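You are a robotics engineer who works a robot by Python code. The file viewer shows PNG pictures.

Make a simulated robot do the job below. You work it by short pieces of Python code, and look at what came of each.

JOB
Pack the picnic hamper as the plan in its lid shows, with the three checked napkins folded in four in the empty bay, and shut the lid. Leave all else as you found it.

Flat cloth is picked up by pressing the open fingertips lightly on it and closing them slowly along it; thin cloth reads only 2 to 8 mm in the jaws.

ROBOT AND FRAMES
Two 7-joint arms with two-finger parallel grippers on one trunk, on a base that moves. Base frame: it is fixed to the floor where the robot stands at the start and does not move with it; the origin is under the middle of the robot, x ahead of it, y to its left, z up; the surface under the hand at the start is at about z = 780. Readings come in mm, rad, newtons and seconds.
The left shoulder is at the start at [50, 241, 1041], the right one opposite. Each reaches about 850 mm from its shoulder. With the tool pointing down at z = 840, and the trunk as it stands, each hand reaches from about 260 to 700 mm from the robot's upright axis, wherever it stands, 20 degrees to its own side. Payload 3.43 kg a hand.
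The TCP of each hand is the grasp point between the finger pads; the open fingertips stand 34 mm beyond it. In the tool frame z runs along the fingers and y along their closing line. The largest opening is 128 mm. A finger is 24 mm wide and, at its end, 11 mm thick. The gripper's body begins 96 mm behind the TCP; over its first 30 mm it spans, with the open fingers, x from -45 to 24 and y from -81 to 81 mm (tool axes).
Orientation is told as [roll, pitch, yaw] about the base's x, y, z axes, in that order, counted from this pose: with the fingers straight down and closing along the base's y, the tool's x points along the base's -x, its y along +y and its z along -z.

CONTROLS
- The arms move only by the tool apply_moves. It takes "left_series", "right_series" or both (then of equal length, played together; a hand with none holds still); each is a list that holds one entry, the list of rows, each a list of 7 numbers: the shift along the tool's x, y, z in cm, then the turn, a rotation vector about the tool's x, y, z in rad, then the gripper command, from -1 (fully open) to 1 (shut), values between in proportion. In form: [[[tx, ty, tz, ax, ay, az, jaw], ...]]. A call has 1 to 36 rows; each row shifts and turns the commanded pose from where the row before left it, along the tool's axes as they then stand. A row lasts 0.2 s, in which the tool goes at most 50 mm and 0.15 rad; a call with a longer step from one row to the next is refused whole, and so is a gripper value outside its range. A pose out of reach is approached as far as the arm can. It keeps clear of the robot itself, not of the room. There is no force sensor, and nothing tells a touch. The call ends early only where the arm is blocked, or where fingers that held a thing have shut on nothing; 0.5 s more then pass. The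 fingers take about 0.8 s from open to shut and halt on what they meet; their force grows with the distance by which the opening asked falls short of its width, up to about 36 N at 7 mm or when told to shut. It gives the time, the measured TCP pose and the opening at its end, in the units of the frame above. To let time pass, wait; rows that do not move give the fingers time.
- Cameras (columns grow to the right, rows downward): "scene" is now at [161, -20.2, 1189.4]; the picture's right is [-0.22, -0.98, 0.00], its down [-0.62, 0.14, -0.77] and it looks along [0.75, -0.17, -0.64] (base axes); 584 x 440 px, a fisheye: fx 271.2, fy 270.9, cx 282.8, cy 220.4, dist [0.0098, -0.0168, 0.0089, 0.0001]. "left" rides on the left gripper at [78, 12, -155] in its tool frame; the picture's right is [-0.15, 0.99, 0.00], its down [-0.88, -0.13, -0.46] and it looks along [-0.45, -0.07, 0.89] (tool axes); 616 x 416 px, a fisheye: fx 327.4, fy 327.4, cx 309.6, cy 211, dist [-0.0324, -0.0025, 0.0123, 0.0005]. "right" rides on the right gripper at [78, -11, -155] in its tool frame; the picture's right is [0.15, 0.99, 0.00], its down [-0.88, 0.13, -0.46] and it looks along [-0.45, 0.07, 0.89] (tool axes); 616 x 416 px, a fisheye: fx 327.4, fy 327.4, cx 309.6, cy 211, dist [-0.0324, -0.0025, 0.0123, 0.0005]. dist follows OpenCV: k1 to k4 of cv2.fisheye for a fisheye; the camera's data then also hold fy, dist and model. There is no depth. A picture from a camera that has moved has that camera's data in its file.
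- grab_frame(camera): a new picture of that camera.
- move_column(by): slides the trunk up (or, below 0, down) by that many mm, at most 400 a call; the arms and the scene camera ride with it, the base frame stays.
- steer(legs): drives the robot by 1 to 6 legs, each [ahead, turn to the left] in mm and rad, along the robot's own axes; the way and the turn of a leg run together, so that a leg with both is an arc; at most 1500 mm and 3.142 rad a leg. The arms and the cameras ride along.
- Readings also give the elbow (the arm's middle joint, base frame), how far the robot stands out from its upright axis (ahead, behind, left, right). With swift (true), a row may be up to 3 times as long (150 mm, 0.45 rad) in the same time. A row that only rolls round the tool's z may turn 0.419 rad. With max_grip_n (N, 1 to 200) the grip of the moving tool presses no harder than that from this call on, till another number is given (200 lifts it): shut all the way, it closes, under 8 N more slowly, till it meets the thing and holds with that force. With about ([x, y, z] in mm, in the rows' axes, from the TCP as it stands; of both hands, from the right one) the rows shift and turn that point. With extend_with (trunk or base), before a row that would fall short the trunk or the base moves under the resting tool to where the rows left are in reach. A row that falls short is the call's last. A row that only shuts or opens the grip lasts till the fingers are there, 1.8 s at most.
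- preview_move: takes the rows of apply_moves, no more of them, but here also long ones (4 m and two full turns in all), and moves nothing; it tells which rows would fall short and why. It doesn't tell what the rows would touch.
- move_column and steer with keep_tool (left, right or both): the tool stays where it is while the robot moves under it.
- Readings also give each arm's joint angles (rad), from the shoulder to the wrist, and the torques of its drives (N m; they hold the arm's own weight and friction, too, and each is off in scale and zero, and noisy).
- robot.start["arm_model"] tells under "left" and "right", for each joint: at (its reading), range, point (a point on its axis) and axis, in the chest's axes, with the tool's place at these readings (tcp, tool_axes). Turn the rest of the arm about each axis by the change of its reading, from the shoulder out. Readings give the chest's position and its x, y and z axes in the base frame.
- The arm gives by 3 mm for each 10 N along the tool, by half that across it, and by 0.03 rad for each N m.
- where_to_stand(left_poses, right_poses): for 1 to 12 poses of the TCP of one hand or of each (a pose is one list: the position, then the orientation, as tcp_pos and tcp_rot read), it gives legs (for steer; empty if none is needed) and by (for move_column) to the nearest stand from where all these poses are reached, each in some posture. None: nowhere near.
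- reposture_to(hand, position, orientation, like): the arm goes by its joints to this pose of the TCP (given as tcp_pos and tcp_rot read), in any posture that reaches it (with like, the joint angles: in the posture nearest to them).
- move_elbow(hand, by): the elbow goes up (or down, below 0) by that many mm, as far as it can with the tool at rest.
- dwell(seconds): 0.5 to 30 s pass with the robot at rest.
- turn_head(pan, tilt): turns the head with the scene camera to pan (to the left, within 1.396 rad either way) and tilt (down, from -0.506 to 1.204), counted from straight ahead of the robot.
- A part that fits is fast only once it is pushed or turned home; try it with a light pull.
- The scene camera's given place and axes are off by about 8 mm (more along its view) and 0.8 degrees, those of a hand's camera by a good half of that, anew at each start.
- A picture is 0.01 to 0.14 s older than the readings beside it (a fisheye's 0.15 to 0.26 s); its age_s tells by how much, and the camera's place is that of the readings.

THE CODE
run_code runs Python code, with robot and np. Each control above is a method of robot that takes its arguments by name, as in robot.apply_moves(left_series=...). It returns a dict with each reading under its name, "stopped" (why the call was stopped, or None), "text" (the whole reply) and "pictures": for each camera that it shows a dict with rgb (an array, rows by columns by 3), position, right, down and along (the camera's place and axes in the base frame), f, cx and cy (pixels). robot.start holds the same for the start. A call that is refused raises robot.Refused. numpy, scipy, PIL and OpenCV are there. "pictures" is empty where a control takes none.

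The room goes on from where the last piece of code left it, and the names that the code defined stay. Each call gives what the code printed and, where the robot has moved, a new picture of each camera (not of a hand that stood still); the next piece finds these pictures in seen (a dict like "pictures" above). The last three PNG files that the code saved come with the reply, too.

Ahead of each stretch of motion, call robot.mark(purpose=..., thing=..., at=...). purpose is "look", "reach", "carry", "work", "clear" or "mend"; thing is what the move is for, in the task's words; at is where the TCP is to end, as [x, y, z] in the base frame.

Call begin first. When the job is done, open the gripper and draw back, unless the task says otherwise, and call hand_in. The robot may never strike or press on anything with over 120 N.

Request:
begin()

```text
The code runs in /workdir/runs/start0.
time: 0.0
left_tcp_pos: [438.1, 49.1, 1017.8]
left_tcp_rot: [0.0, -0.002, 0.002]
left_grip_width: 127.9
left_joint angles: [2.159, 0.298, -1.691, 1.456, -1.023, 1.695, -1.984]
left_joint torques: [12.61, 1.42, 4.88, -3.3, 0.14, 0.07, 0.0]
left_elbow: [303.0, 314.0, 1206.0]
right_tcp_pos: [353.8, -262.3, 949.2]
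right_tcp_rot: [0.0, 0.0, 0.0]
right_grip_width: 127.9
right_joint angles: [2.239, 1.075, -1.833, 2.105, -1.136, 1.698, -2.126]
right_joint torques: [9.42, -4.43, 5.13, -1.81, 0.02, 0.05, -0.05]
right_elbow: [182.0, -505.0, 1138.0]
trunk travel left (down, up): [-212.0, 189.0]
robot x, y, heading: [-1.7, 1.7, 0.005]
stands out: [480.0, 280.0, 380.0, 570.0]
chest position: [-0.0, 0.0, 1040.8]
chest axes: [[1.0, 0.0, 0.0], [0.0, 1.0, 0.0], [0.0, 0.0, 1.0]]
head pan, tilt: [-0.218, 0.695]
at 0 s; pictures: scene, right, left
```

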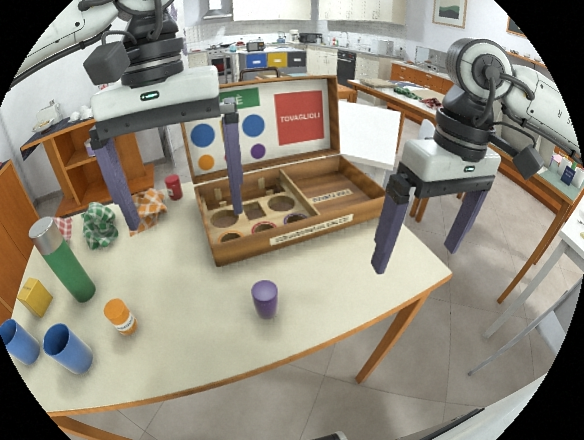

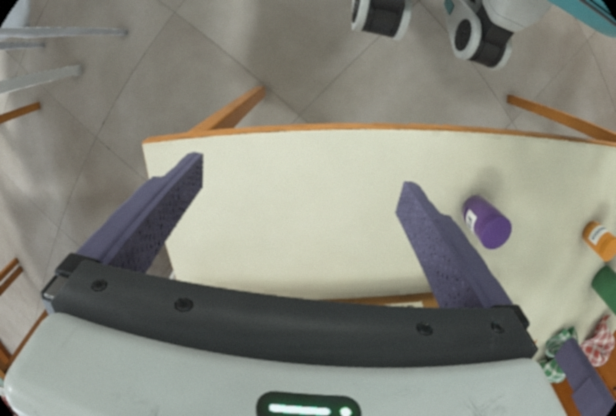

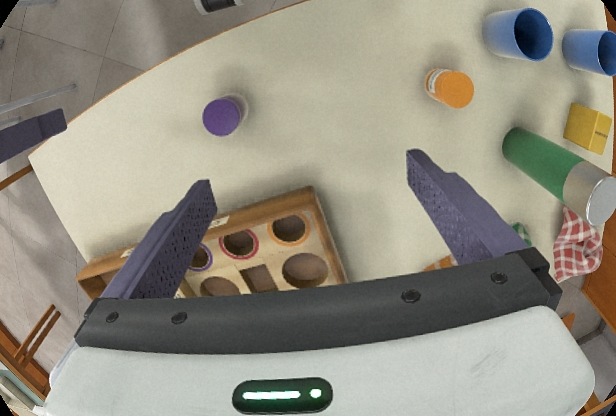

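```python
import numpy as np, cv2, json
from PIL import Image
print(robot.start.keys())
for k,v in robot.start.items():
    if k not in('pictures','text'): print(k,v)
for c,p in robot.start['pictures'].items():
    print(c,{k:(v if k!='rgb' else v.shape) for k,v in p.items()})
def save(p,name,s=2,crop=None):
    im=p['rgb'] if isinstance(p,dict) else p
    if crop: im=im[crop[1]:crop[3],crop[0]:crop[2]]
    im=cv2.resize(im,None,fx=s,fy=s,interpolation=cv2.INTER_CUBIC)
    Image.fromarray(im).save(name)
P0=robot.start['pictures']
save(P0['scene'],'a.png',3)
save(P0['scene'],'b.png',6,(160,60,400,280))
save(P0['left'],'c.png',3)
```

```text
dict_keys(['stopped', 'text', 'time', 'left_tcp_pos', 'left_tcp_rot', 'left_grip_width', 'left_joint angles', 'left_joint torques', 'left_elbow', 'right_tcp_pos', 'right_tcp_rot', 'right_grip_width', 'right_joint angles', 'right_joint torques', 'right_elbow', 'trunk travel left (down, up)', 'robot x, y, heading', 'stands out', 'chest position', 'chest axes', 'head pan, tilt', 'pictures', 'arm_model'])
stopped None
time 0.0
left_tcp_pos [438.1, 49.1, 1017.8]
left_tcp_rot [0.0, -0.002, 0.002]
left_grip_width 127.9
left_joint angles [2.159, 0.298, -1.691, 1.456, -1.023, 1.695, -1.984]
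left_joint torques [12.61, 1.42, 4.88, -3.3, 0.14, 0.07, 0.0]
left_elbow [303.0, 314.0, 1206.0]
right_tcp_pos [353.8, -262.3, 949.2]
right_tcp_rot [0.0, 0.0, 0.0]
right_grip_width 127.9
right_joint angles [2.239, 1.075, -1.833, 2.105, -1.136, 1.698, -2.126]
right_joint torques [9.42, -4.43, 5.13, -1.81, 0.02, 0.05, -0.05]
right_elbow [182.0, -505.0, 1138.0]
trunk travel left (down, up) [-212.0, 189.0]
robot x, y, heading [-1.7, 1.7, 0.005]
stands out [480.0, 280.0, 380.0, 570.0]
chest position [-0.0, 0.0, 1040.8]
chest axes [[1.0, 0.0, 0.0], [0.0, 1.0, 0.0], [0.0, 0.0, 1.0]]
head pan, tilt [-0.218, 0.695]
arm_model {'left': {'at': [2.15845, 0.29915, -1.69053, 1.45473, -1.02189, 1.69402, -1.98426], 'range': [[-1.15192, 2.96706], [-0.40143, 2.56563], [-2.56563, 2.56563], [0.03491, 2.51327], [-2.86234, 2.86234], [-2.00713, 2.00713], [-3.00197, 3.00197]], 'point': [[50.0, 176.8, 0.0], [50.0, 241.2, 0.0], [124.0, 268.6, 49.3], [302.7, 313.5, 165.5], [356.2, 234.4, 187.8], [437.7, 49.1, 213.0], [437.8, 49.1, 158.0]], 'axis': [[0.0, -1.0, 0.0], [-0.5545, 0.0, 0.8322], [-0.7952, -0.2947, -0.5298], [0.5212, 0.1141, -0.8458], [-0.3997, 0.9083, -0.1238], [0.9152, 0.4029, 0.0015], [-0.0017, 0.0003, 1.0]], 'slides': [False, False, False, False, False, False, False], 'tcp': [438.1, 49.1, -23.0], 'tool_axes': [[-1.0, -0.0012, -0.0017], [-0.0012, 1.0, -0.0003], [0.0017, -0.0003, -1.0]]}, 'right': {'at': [2.23891, 1.07565, -1.83312, 2.10557, -1.13638, 1.6989, -2.12546], 'range': [[-1.15192, 2.96706], [-0.40143, 2.56563], [-2.56563, 2.56563], [0.03491, 2.51327], [-2.86234, 2.86234], [-2.00713, 2.00713], [-3.00197, 3.00197]], 'point': [[50.0, -176.7, 0.0], [50.0, -241.1, 0.0], [84.7, -323.0, 27.4], [182.2, -504.7, 97.7], [247.1, -434.3, 118.3], [353.7, -262.2, 144.4], [353.7, -262.2, 89.4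]], 'axis': [[0.0, -1.0, 0.0], [0.6195, 0.0, -0.785], [0.373, -0.8799, 0.2944], [-0.4193, 0.1232, 0.8995], [0.5221, 0.8432, 0.1279], [-0.8502, 0.5265, -0.0005], [0.0005, -0.0002, -1.0]], 'slides': [False, False, False, False, False, False, False], 'tcp': [353.8, -262.3, -91.6], 'tool_axes': [[-1.0, -0.0002, -0.0005], [-0.0002, 1.0, -0.0002], [0.0005, -0.0002, -1.0]]}}
scene {'position': array([ 161. ,  -20.2, 1189.4]), 'right': array([-0.2163, -0.9763,  0.    ]), 'down': array([-0.6247,  0.1384, -0.7685]), 'along': array([ 0.7503, -0.1662, -0.6398]), 'f': 271.2, 'cx': 282.8, 'cy': 220.4, 'fy': 270.9, 'dist': array([ 0.0098, -0.0168,  0.0089,  0.0001]), 'model': 'fisheye', 'age_s': 0.231, 'rgb': (440, 584, 3)}
right {'position': array([ 276.3, -273.9, 1104. ]), 'right': array([-1.463e-01,  9.892e-01, -4.000e-04]), 'down': array([0.8808, 0.1305, 0.4553]), 'along': array([ 0.4504,  0.0662, -0.8903]), 'f': 327.4, 'cx': 309.6, 'cy': 211.0, 'fy': 327.4, 'dist': array([-0.0324, -0.0025,  0.0123,  0.0005]), 'model': 'fisheye', 'age_s': 0.238, 'rgb': (416, 616, 3)}
left {'position': array([ 360. ,   60.2, 1173.1]), 'right': array([ 1.456e-01,  9.893e-01, -4.000e-04]), 'down': array([ 0.8803, -0.1293,  0.4564]), 'along': array([ 0.4514, -0.0668, -0.8898]), 'f': 327.4, 'cx': 309.6, 'cy': 211.0, 'fy': 327.4, 'dist': array([-0.0324, -0.0025,  0.0123,  0.0005]), 'model': 'fisheye', 'age_s': 0.184, 'rgb': (416, 616, 3)}
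at 0 s; pictures: a.png, b.png, c.png
```

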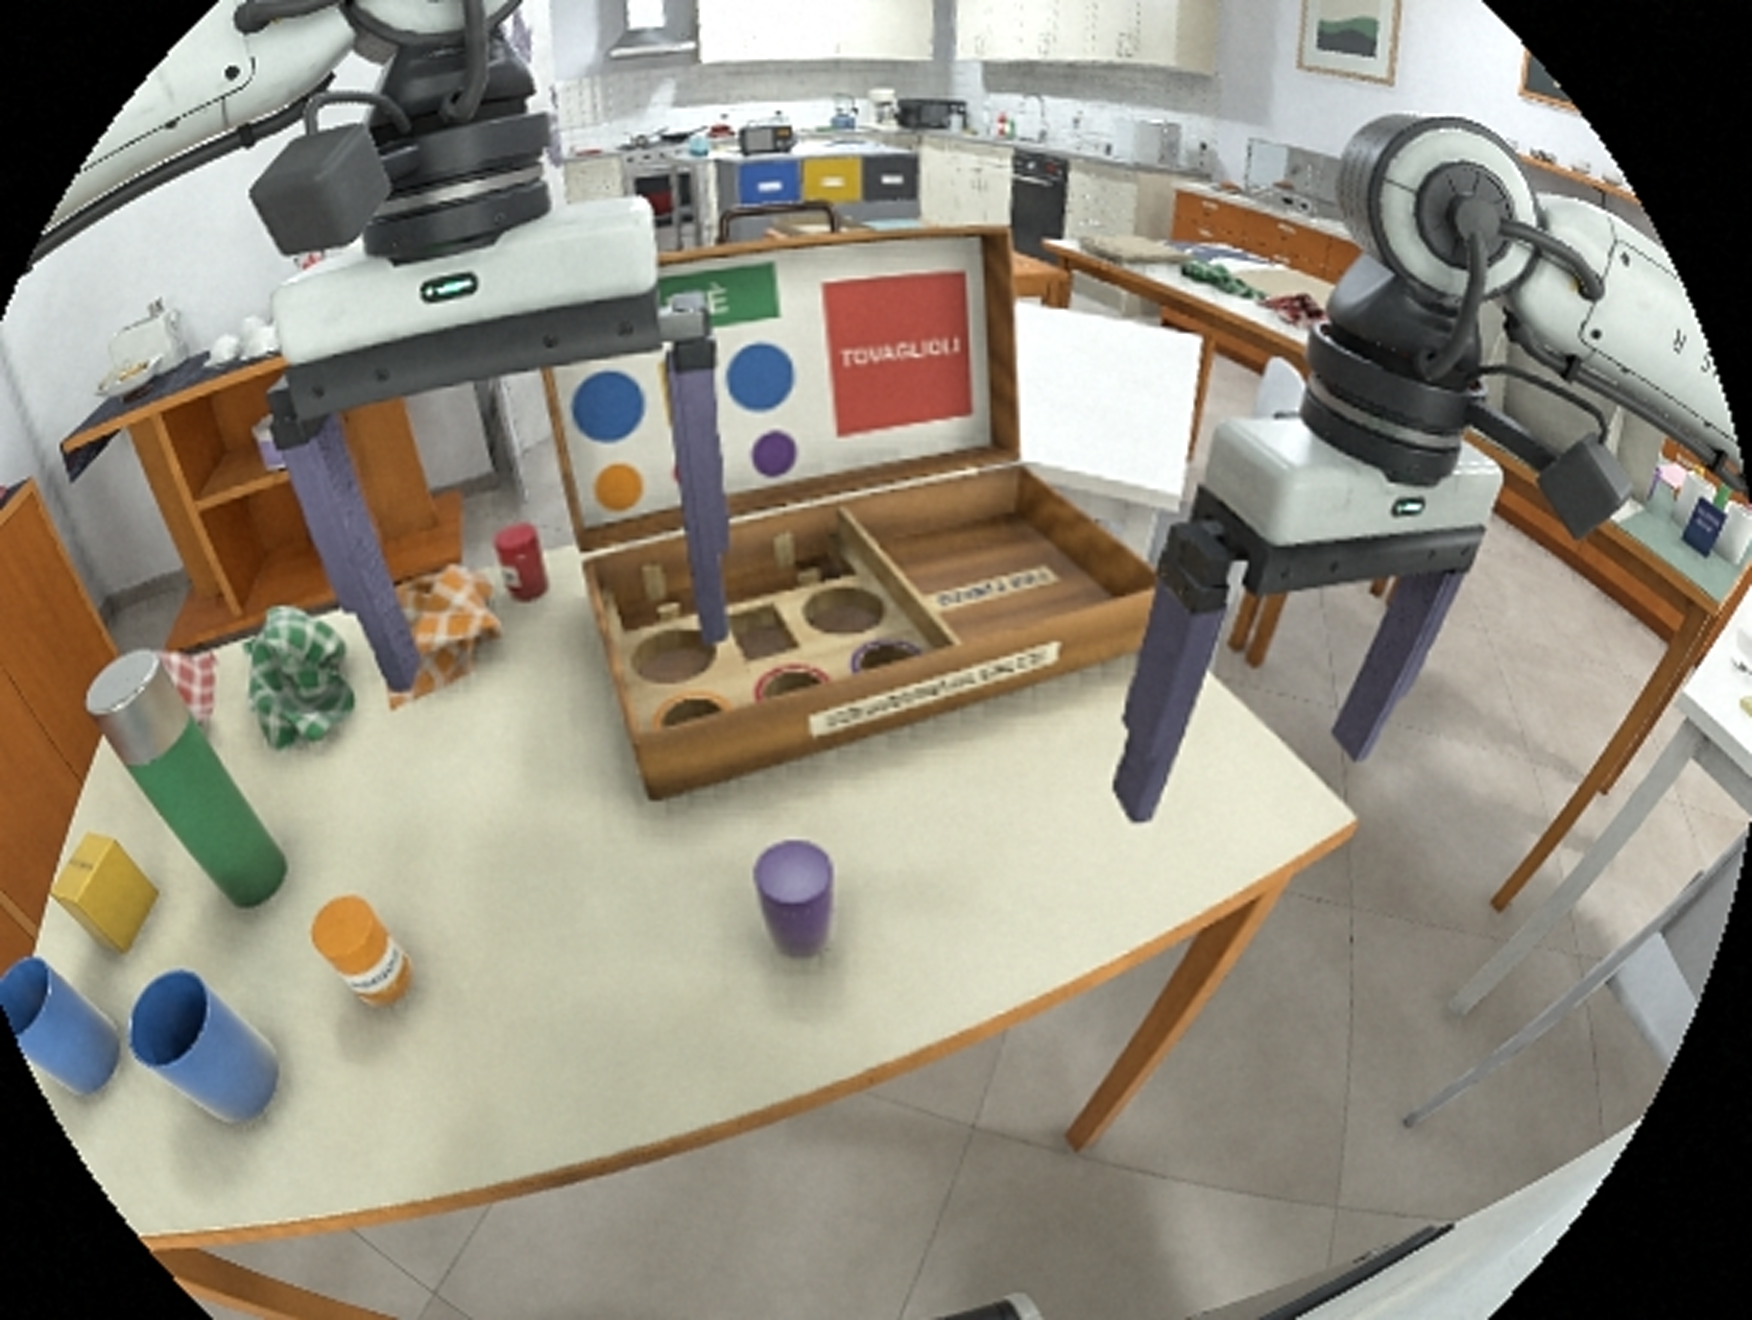

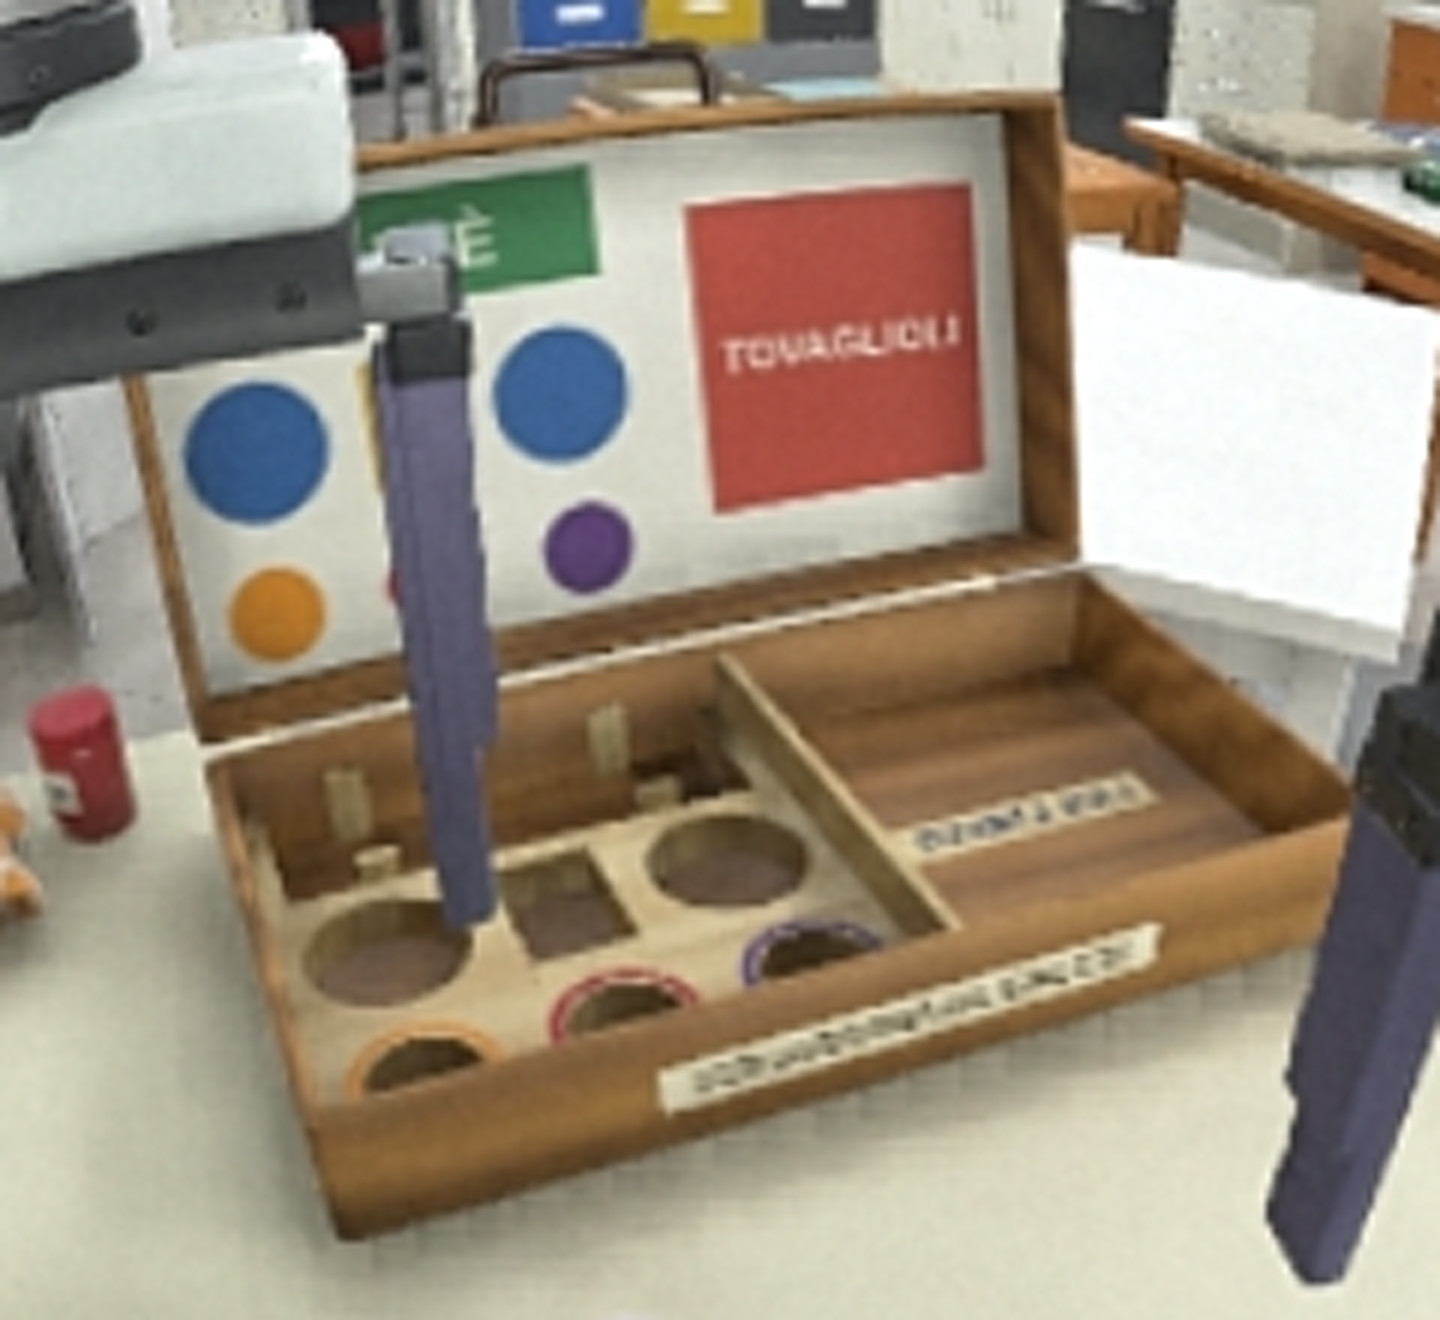

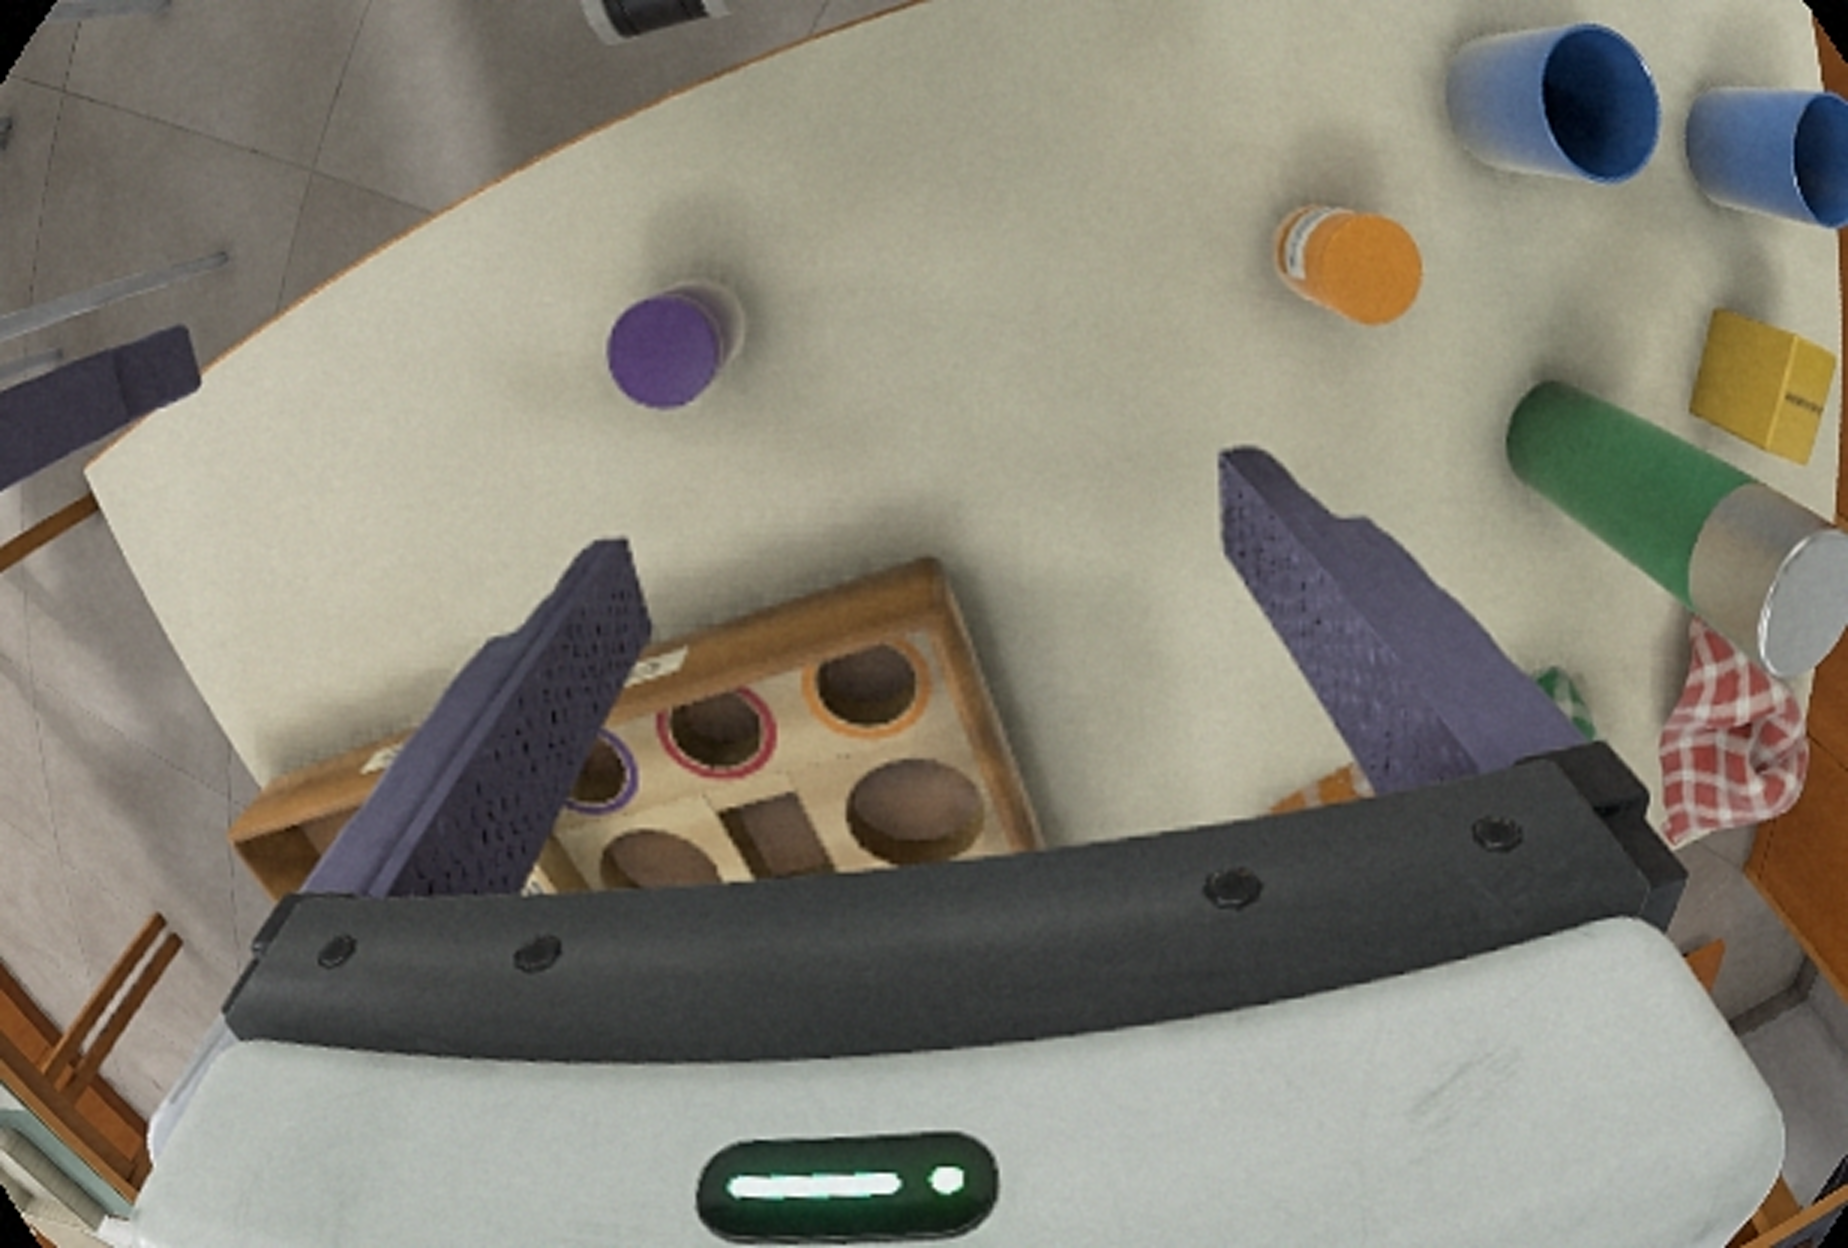

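```python
from scipy.spatial.transform import Rotation as Rot
def ray(p,u,v):
    x=(np.asarray(u,float)-p['cx'])/p['f']; y=(np.asarray(v,float)-p['cy'])/p['fy']
    td=np.hypot(x,y); t=td.copy(); k=p['dist']
    for _ in range(10):
        t2=t*t
        fv=t*(1+k[0]*t2+k[1]*t2**2+k[2]*t2**3+k[3]*t2**4)-td
        df=1+3*k[0]*t2+5*k[1]*t2**2+7*k[2]*t2**3+9*k[3]*t2**4
        t=t-fv/df
    s=np.sin(t)/np.maximum(td,1e-9)
    d=(x*s)[...,None]*p['right']+(y*s)[...,None]*p['down']+np.cos(t)[...,None]*p['along']
    return d/np.linalg.norm(d,axis=-1,keepdims=True)
def hit(p,u,v,z=780):
    d=ray(p,u,v); t=(z-p['position'][2])/d[...,2]
    return p['position']+t[...,None]*d
def proj(p,X):
    X=np.asarray(X,float)-p['position']
    x=X@p['right']; y=X@p['down']; z=X@p['along']
    r=np.hypot(x,y); t=np.arctan2(r,z); k=p['dist']; t2=t*t
    td=t*(1+k[0]*t2+k[1]*t2**2+k[2]*t2**3+k[3]*t2**4)
    s=td/np.maximum(r,1e-9)
    return np.stack([p['cx']+p['f']*x*s,p['cy']+p['fy']*y*s],-1)
def tri(obs):
    A=np.zeros((3,3)); b=np.zeros(3); L=[]
    for p,u,v in obs:
        d=ray(p,u,v); M=np.eye(3)-np.outer(d,d); A+=M; b+=M@p['position']; L.append((M,p['position']))
    X=np.linalg.solve(A,b)
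    return X,[round(float(np.linalg.norm(M@(X-o))),1) for M,o in L]
def top(p,name,xr,yr,z=780,s=2,grid=50,ret=False):
    # up = +x, left = +y
    xs=np.arange(xr[1],xr[0],-1/s); ys=np.arange(yr[1],yr[0],-1/s)
    Y,X=np.meshgrid(ys,xs)
    uv=proj(p,np.stack([X,Y,np.full_like(X,z)],-1)).astype(np.float32)
    im=cv2.remap(p['rgb'],uv[...,0],uv[...,1],cv2.INTER_CUBIC)
    raw=im.copy()
    if grid:
        ov=im.copy()
        for x in range(int(np.ceil(xr[0]/grid))*grid,int(xr[1])+1,grid):
            r=int(round((xr[1]-x)*s)); cv2.line(ov,(0,r),(im.shape[1],r),(0,255,255),1)
        for y in range(int(np.ceil(yr[0]/grid))*grid,int(yr[1])+1,grid):
            c=int(round((yr[1]-y)*s)); cv2.line(ov,(c,0),(c,im.shape[0]),(0,255,255),1)
        im=cv2.addWeighted(ov,0.4,im,0.6,0)
        for x in range(int(np.ceil(xr[0]/grid))*grid,int(xr[1])+1,grid):
            r=int(round((xr[1]-x)*s)); cv2.putText(im,str(x),(2,r-2),0,0.45,(0,0,200),1,cv2.LINE_AA)
        for y in range(int(np.ceil(yr[0]/grid))*grid,int(yr[1])+1,grid):
            c=int(round((yr[1]-y)*s)); cv2.putText(im,str(y),(c+2,im.shape[0]-4),0,0.45,(200,0,0),1,cv2.LINE_AA)
    if name: Image.fromarray(im).save(name)
    if ret: return raw,im
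np.set_printoptions(precision=2,suppress=True,linewidth=160)
robot.mark(purpose='look',thing='the table with the napkins and picnic things',at=[438,49,1018])
r=robot.turn_head(pan=0.6,tilt=0.75)
print(r['text'])
S1=robot.grab_frame(camera='scene')['pictures']['scene']
save(S1,'a.png',3)
top(S1,'b.png',(100,1000),(-450,750),s=1.4)
top(P0['scene'],'c.png',(100,1000),(-450,750),s=1.4)
```

```text
time: 1.6
left_tcp_pos: [438.1, 49.0, 1017.8]
left_tcp_rot: [0.0, -0.002, 0.002]
left_grip_width: 127.9
left_joint angles: [2.159, 0.298, -1.691, 1.456, -1.021, 1.695, -1.984]
left_joint torques: [12.61, 1.49, 4.95, -3.34, 0.14, 0.08, 0.01]
left_elbow: [303.0, 314.0, 1206.0]
right_tcp_pos: [353.8, -262.3, 949.2]
right_tcp_rot: [0.0, 0.0, 0.0]
right_grip_width: 127.9
right_joint angles: [2.239, 1.075, -1.833, 2.105, -1.136, 1.698, -2.126]
right_joint torques: [9.44, -4.37, 5.14, -1.8, 0.01, 0.05, -0.01]
right_elbow: [182.0, -505.0, 1138.0]
trunk travel left (down, up): [-212.0, 189.0]
robot x, y, heading: [-1.7, 1.7, 0.005]
stands out: [480.0, 280.0, 380.0, 570.0]
chest position: [-0.0, 0.0, 1040.8]
chest axes: [[1.0, 0.0, 0.0], [0.0, 1.0, 0.0], [0.0, 0.0, 1.0]]
head pan, tilt: [0.6, 0.752]
at 2 s; pictures: scene, a.png, b.png, c.png
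```

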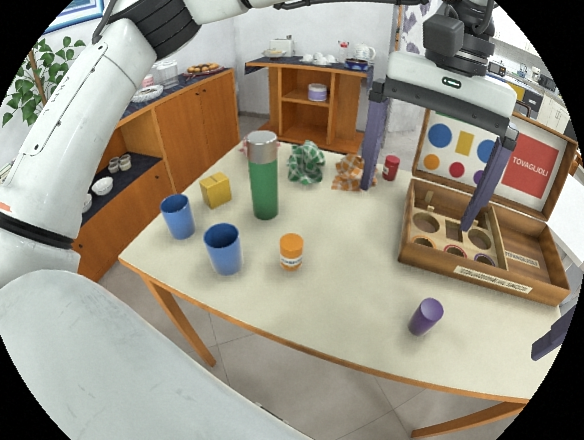

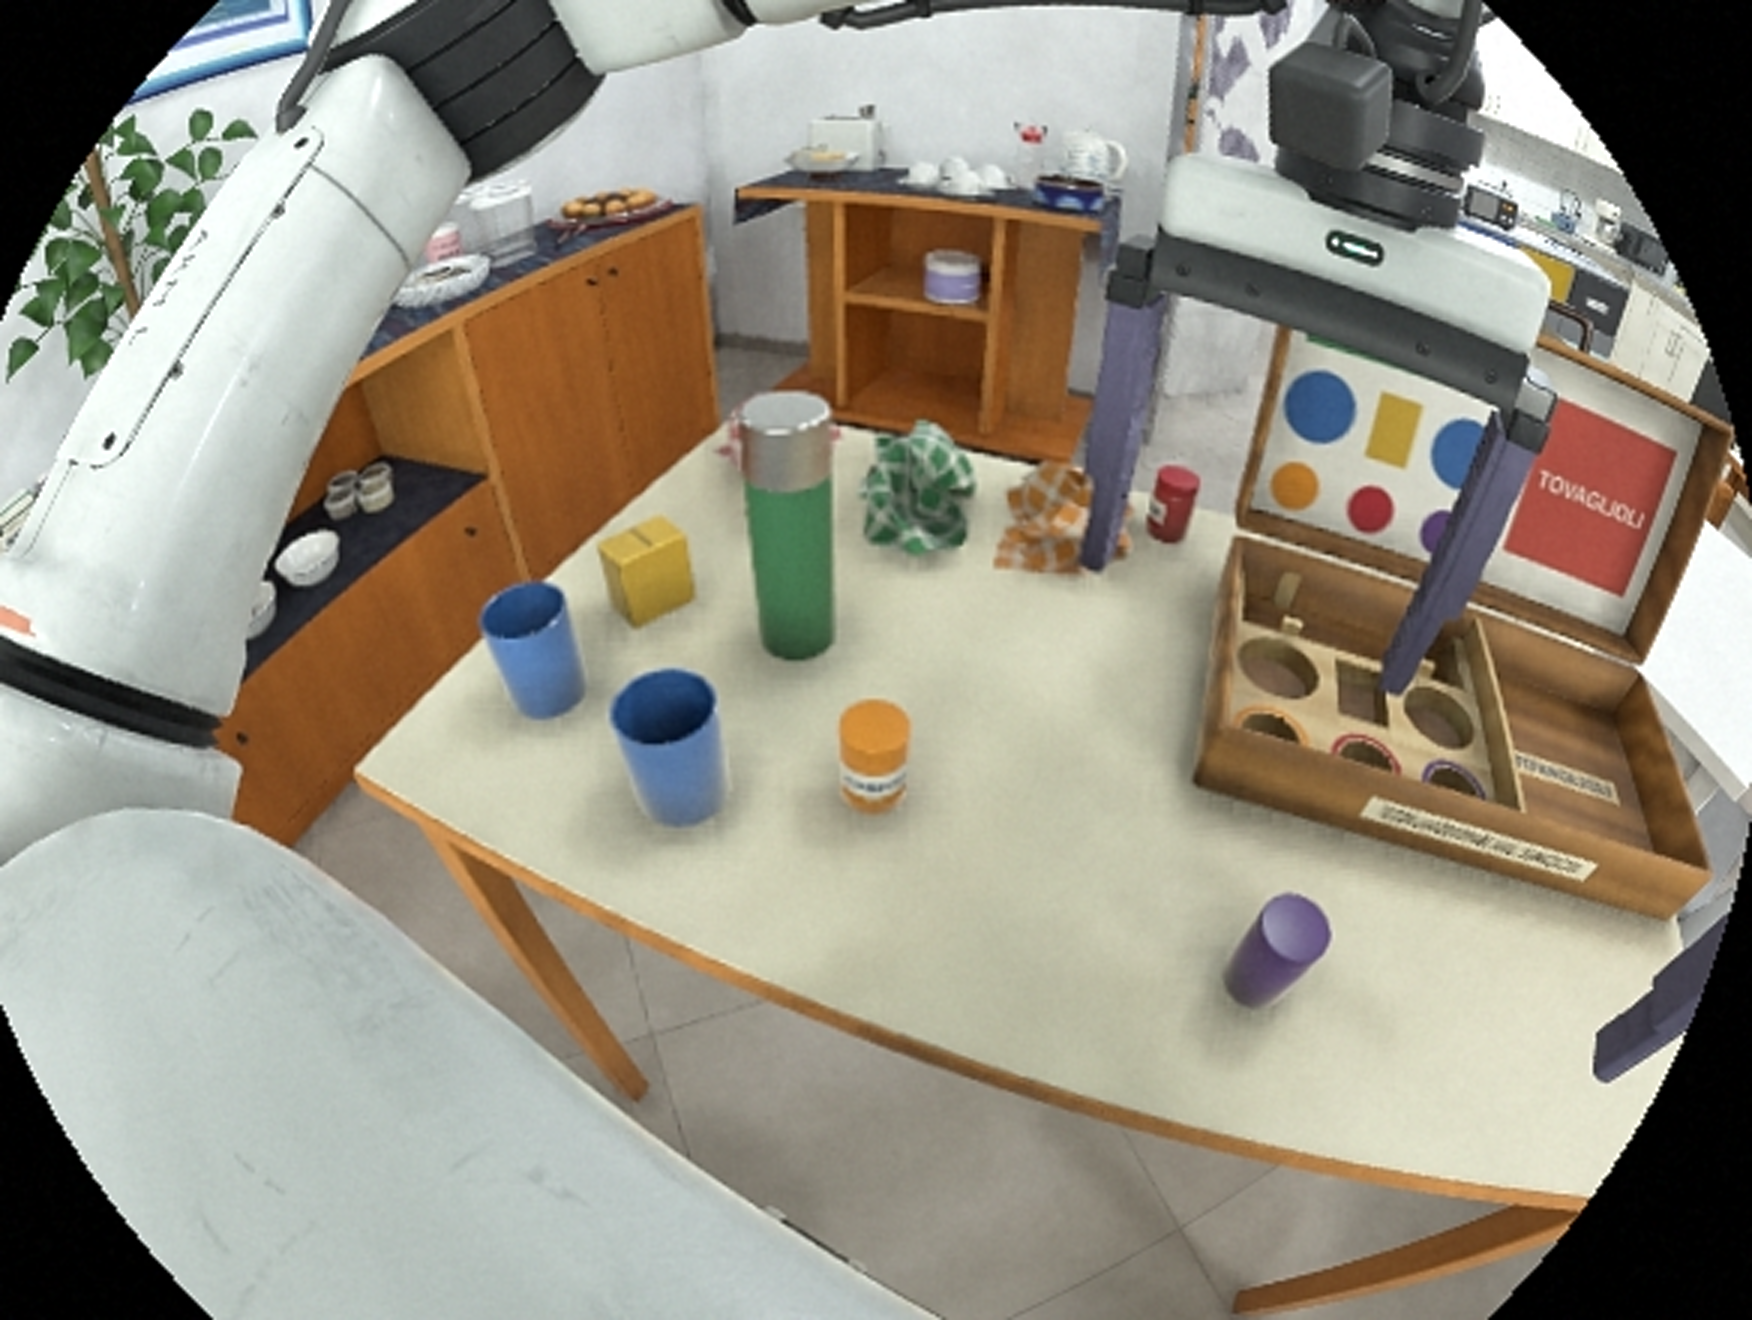

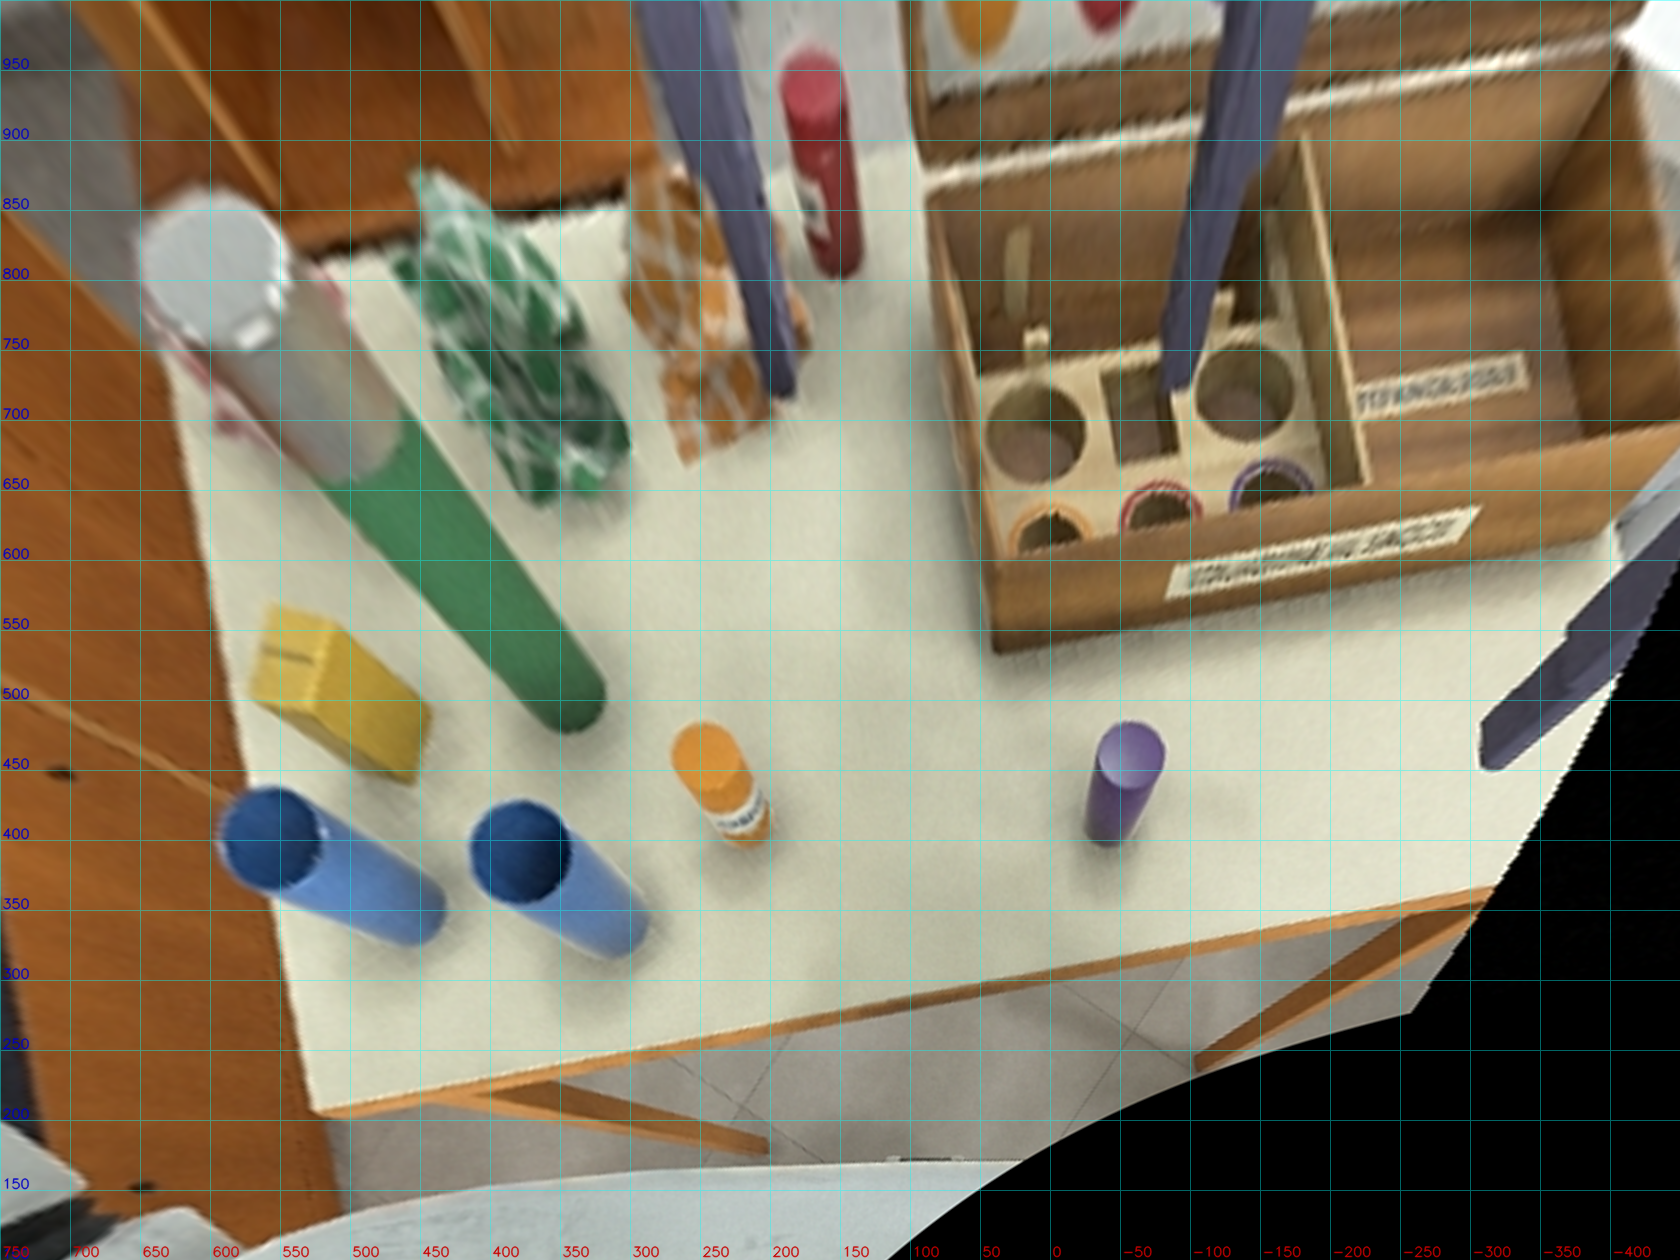

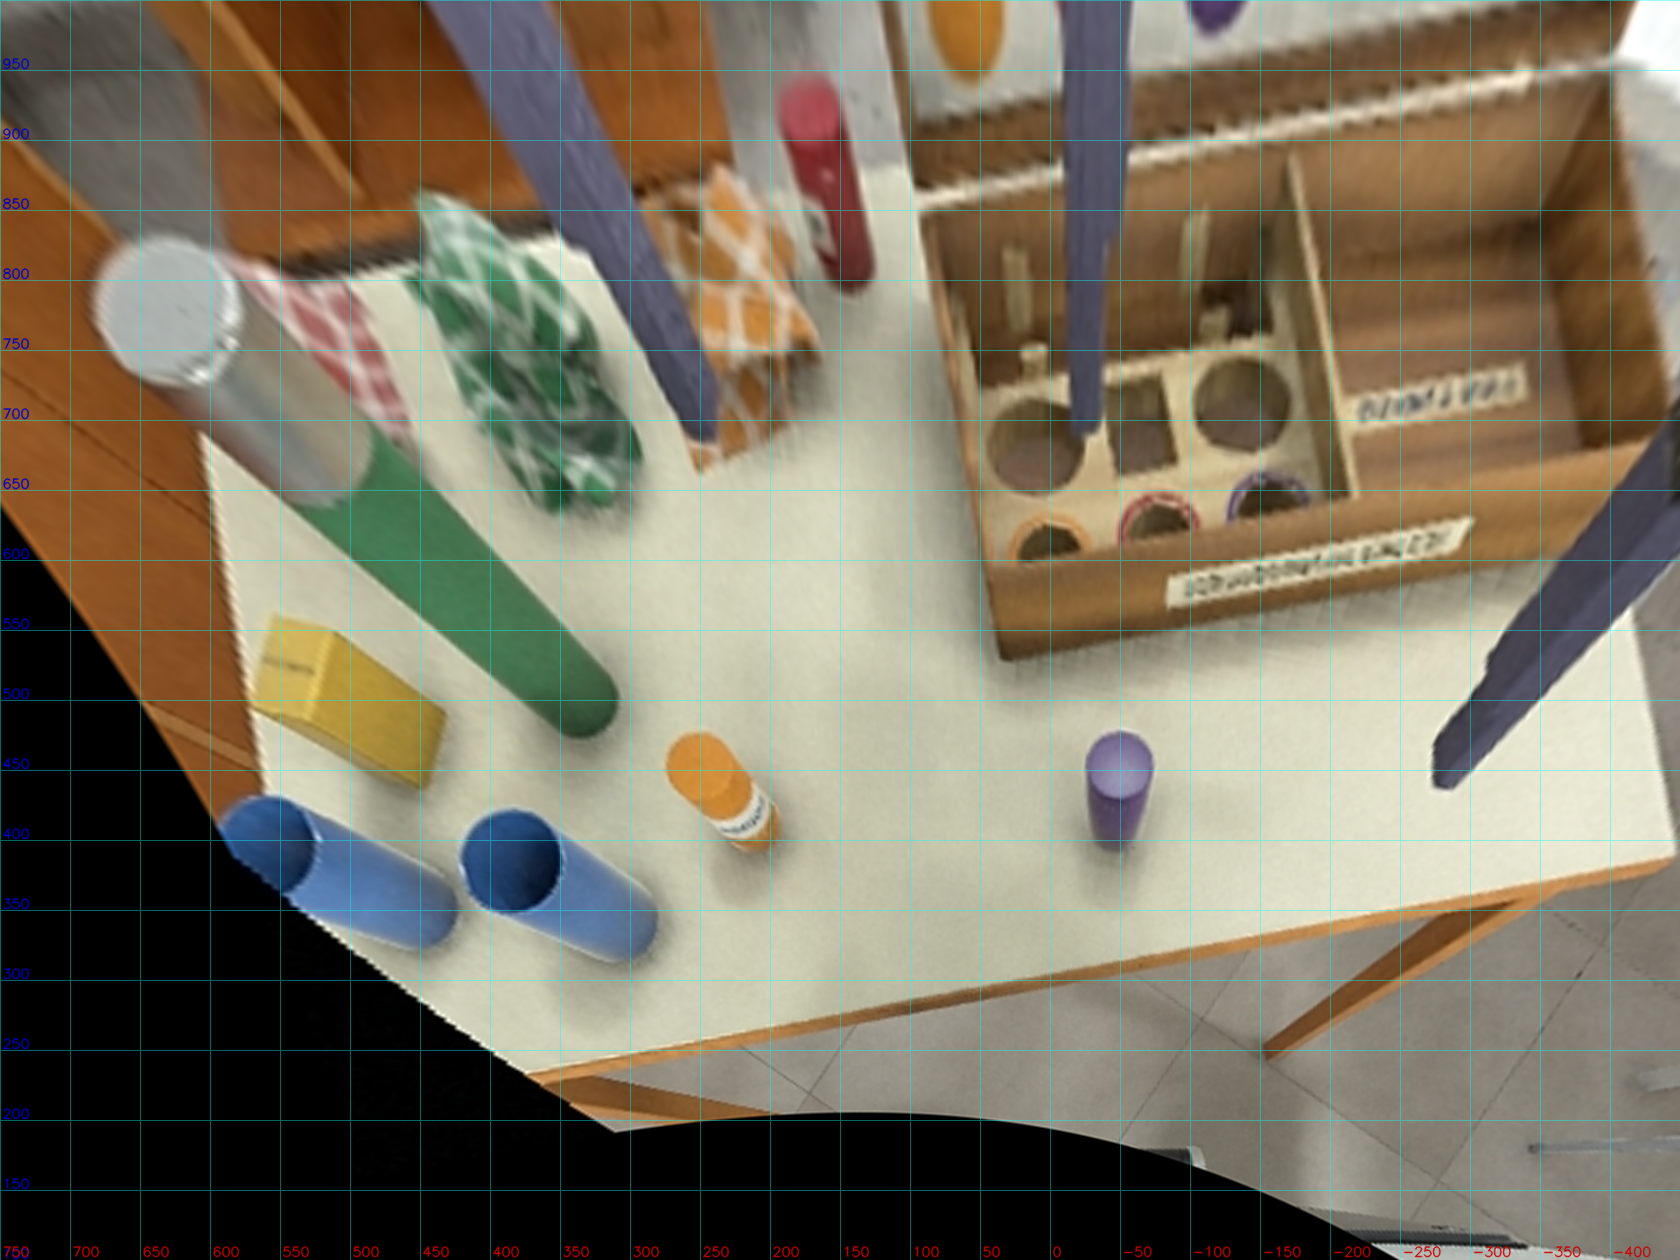

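```python
robot.mark(purpose='look',thing='room between the base and the table',at=[438,49,1018])
r=robot.turn_head(pan=0.1,tilt=1.2)
S2=robot.grab_frame(camera='scene')['pictures']['scene']
print({k:v for k,v in S2.items() if k!='rgb'})
save(S2,'a.png',2.5)
save(P0['right'],'b.png',2.5)
top(S2,'c.png',(-100,600),(-550,550),z=100,s=1.2)
```

```text
{'position': array([ 129.3,    5.9, 1149.8]), 'right': array([ 0.1 , -0.99,  0.  ]), 'down': array([-0.93, -0.09, -0.36]), 'along': array([ 0.36,  0.04, -0.93]), 'f': 271.2, 'cx': 282.8, 'cy': 220.4, 'fy': 270.9, 'dist': array([ 0.01, -0.02,  0.01,  0.  ]), 'model': 'fisheye', 'age_s': 0.252}
at 3 s; pictures: scene, a.png, b.png, c.png
```

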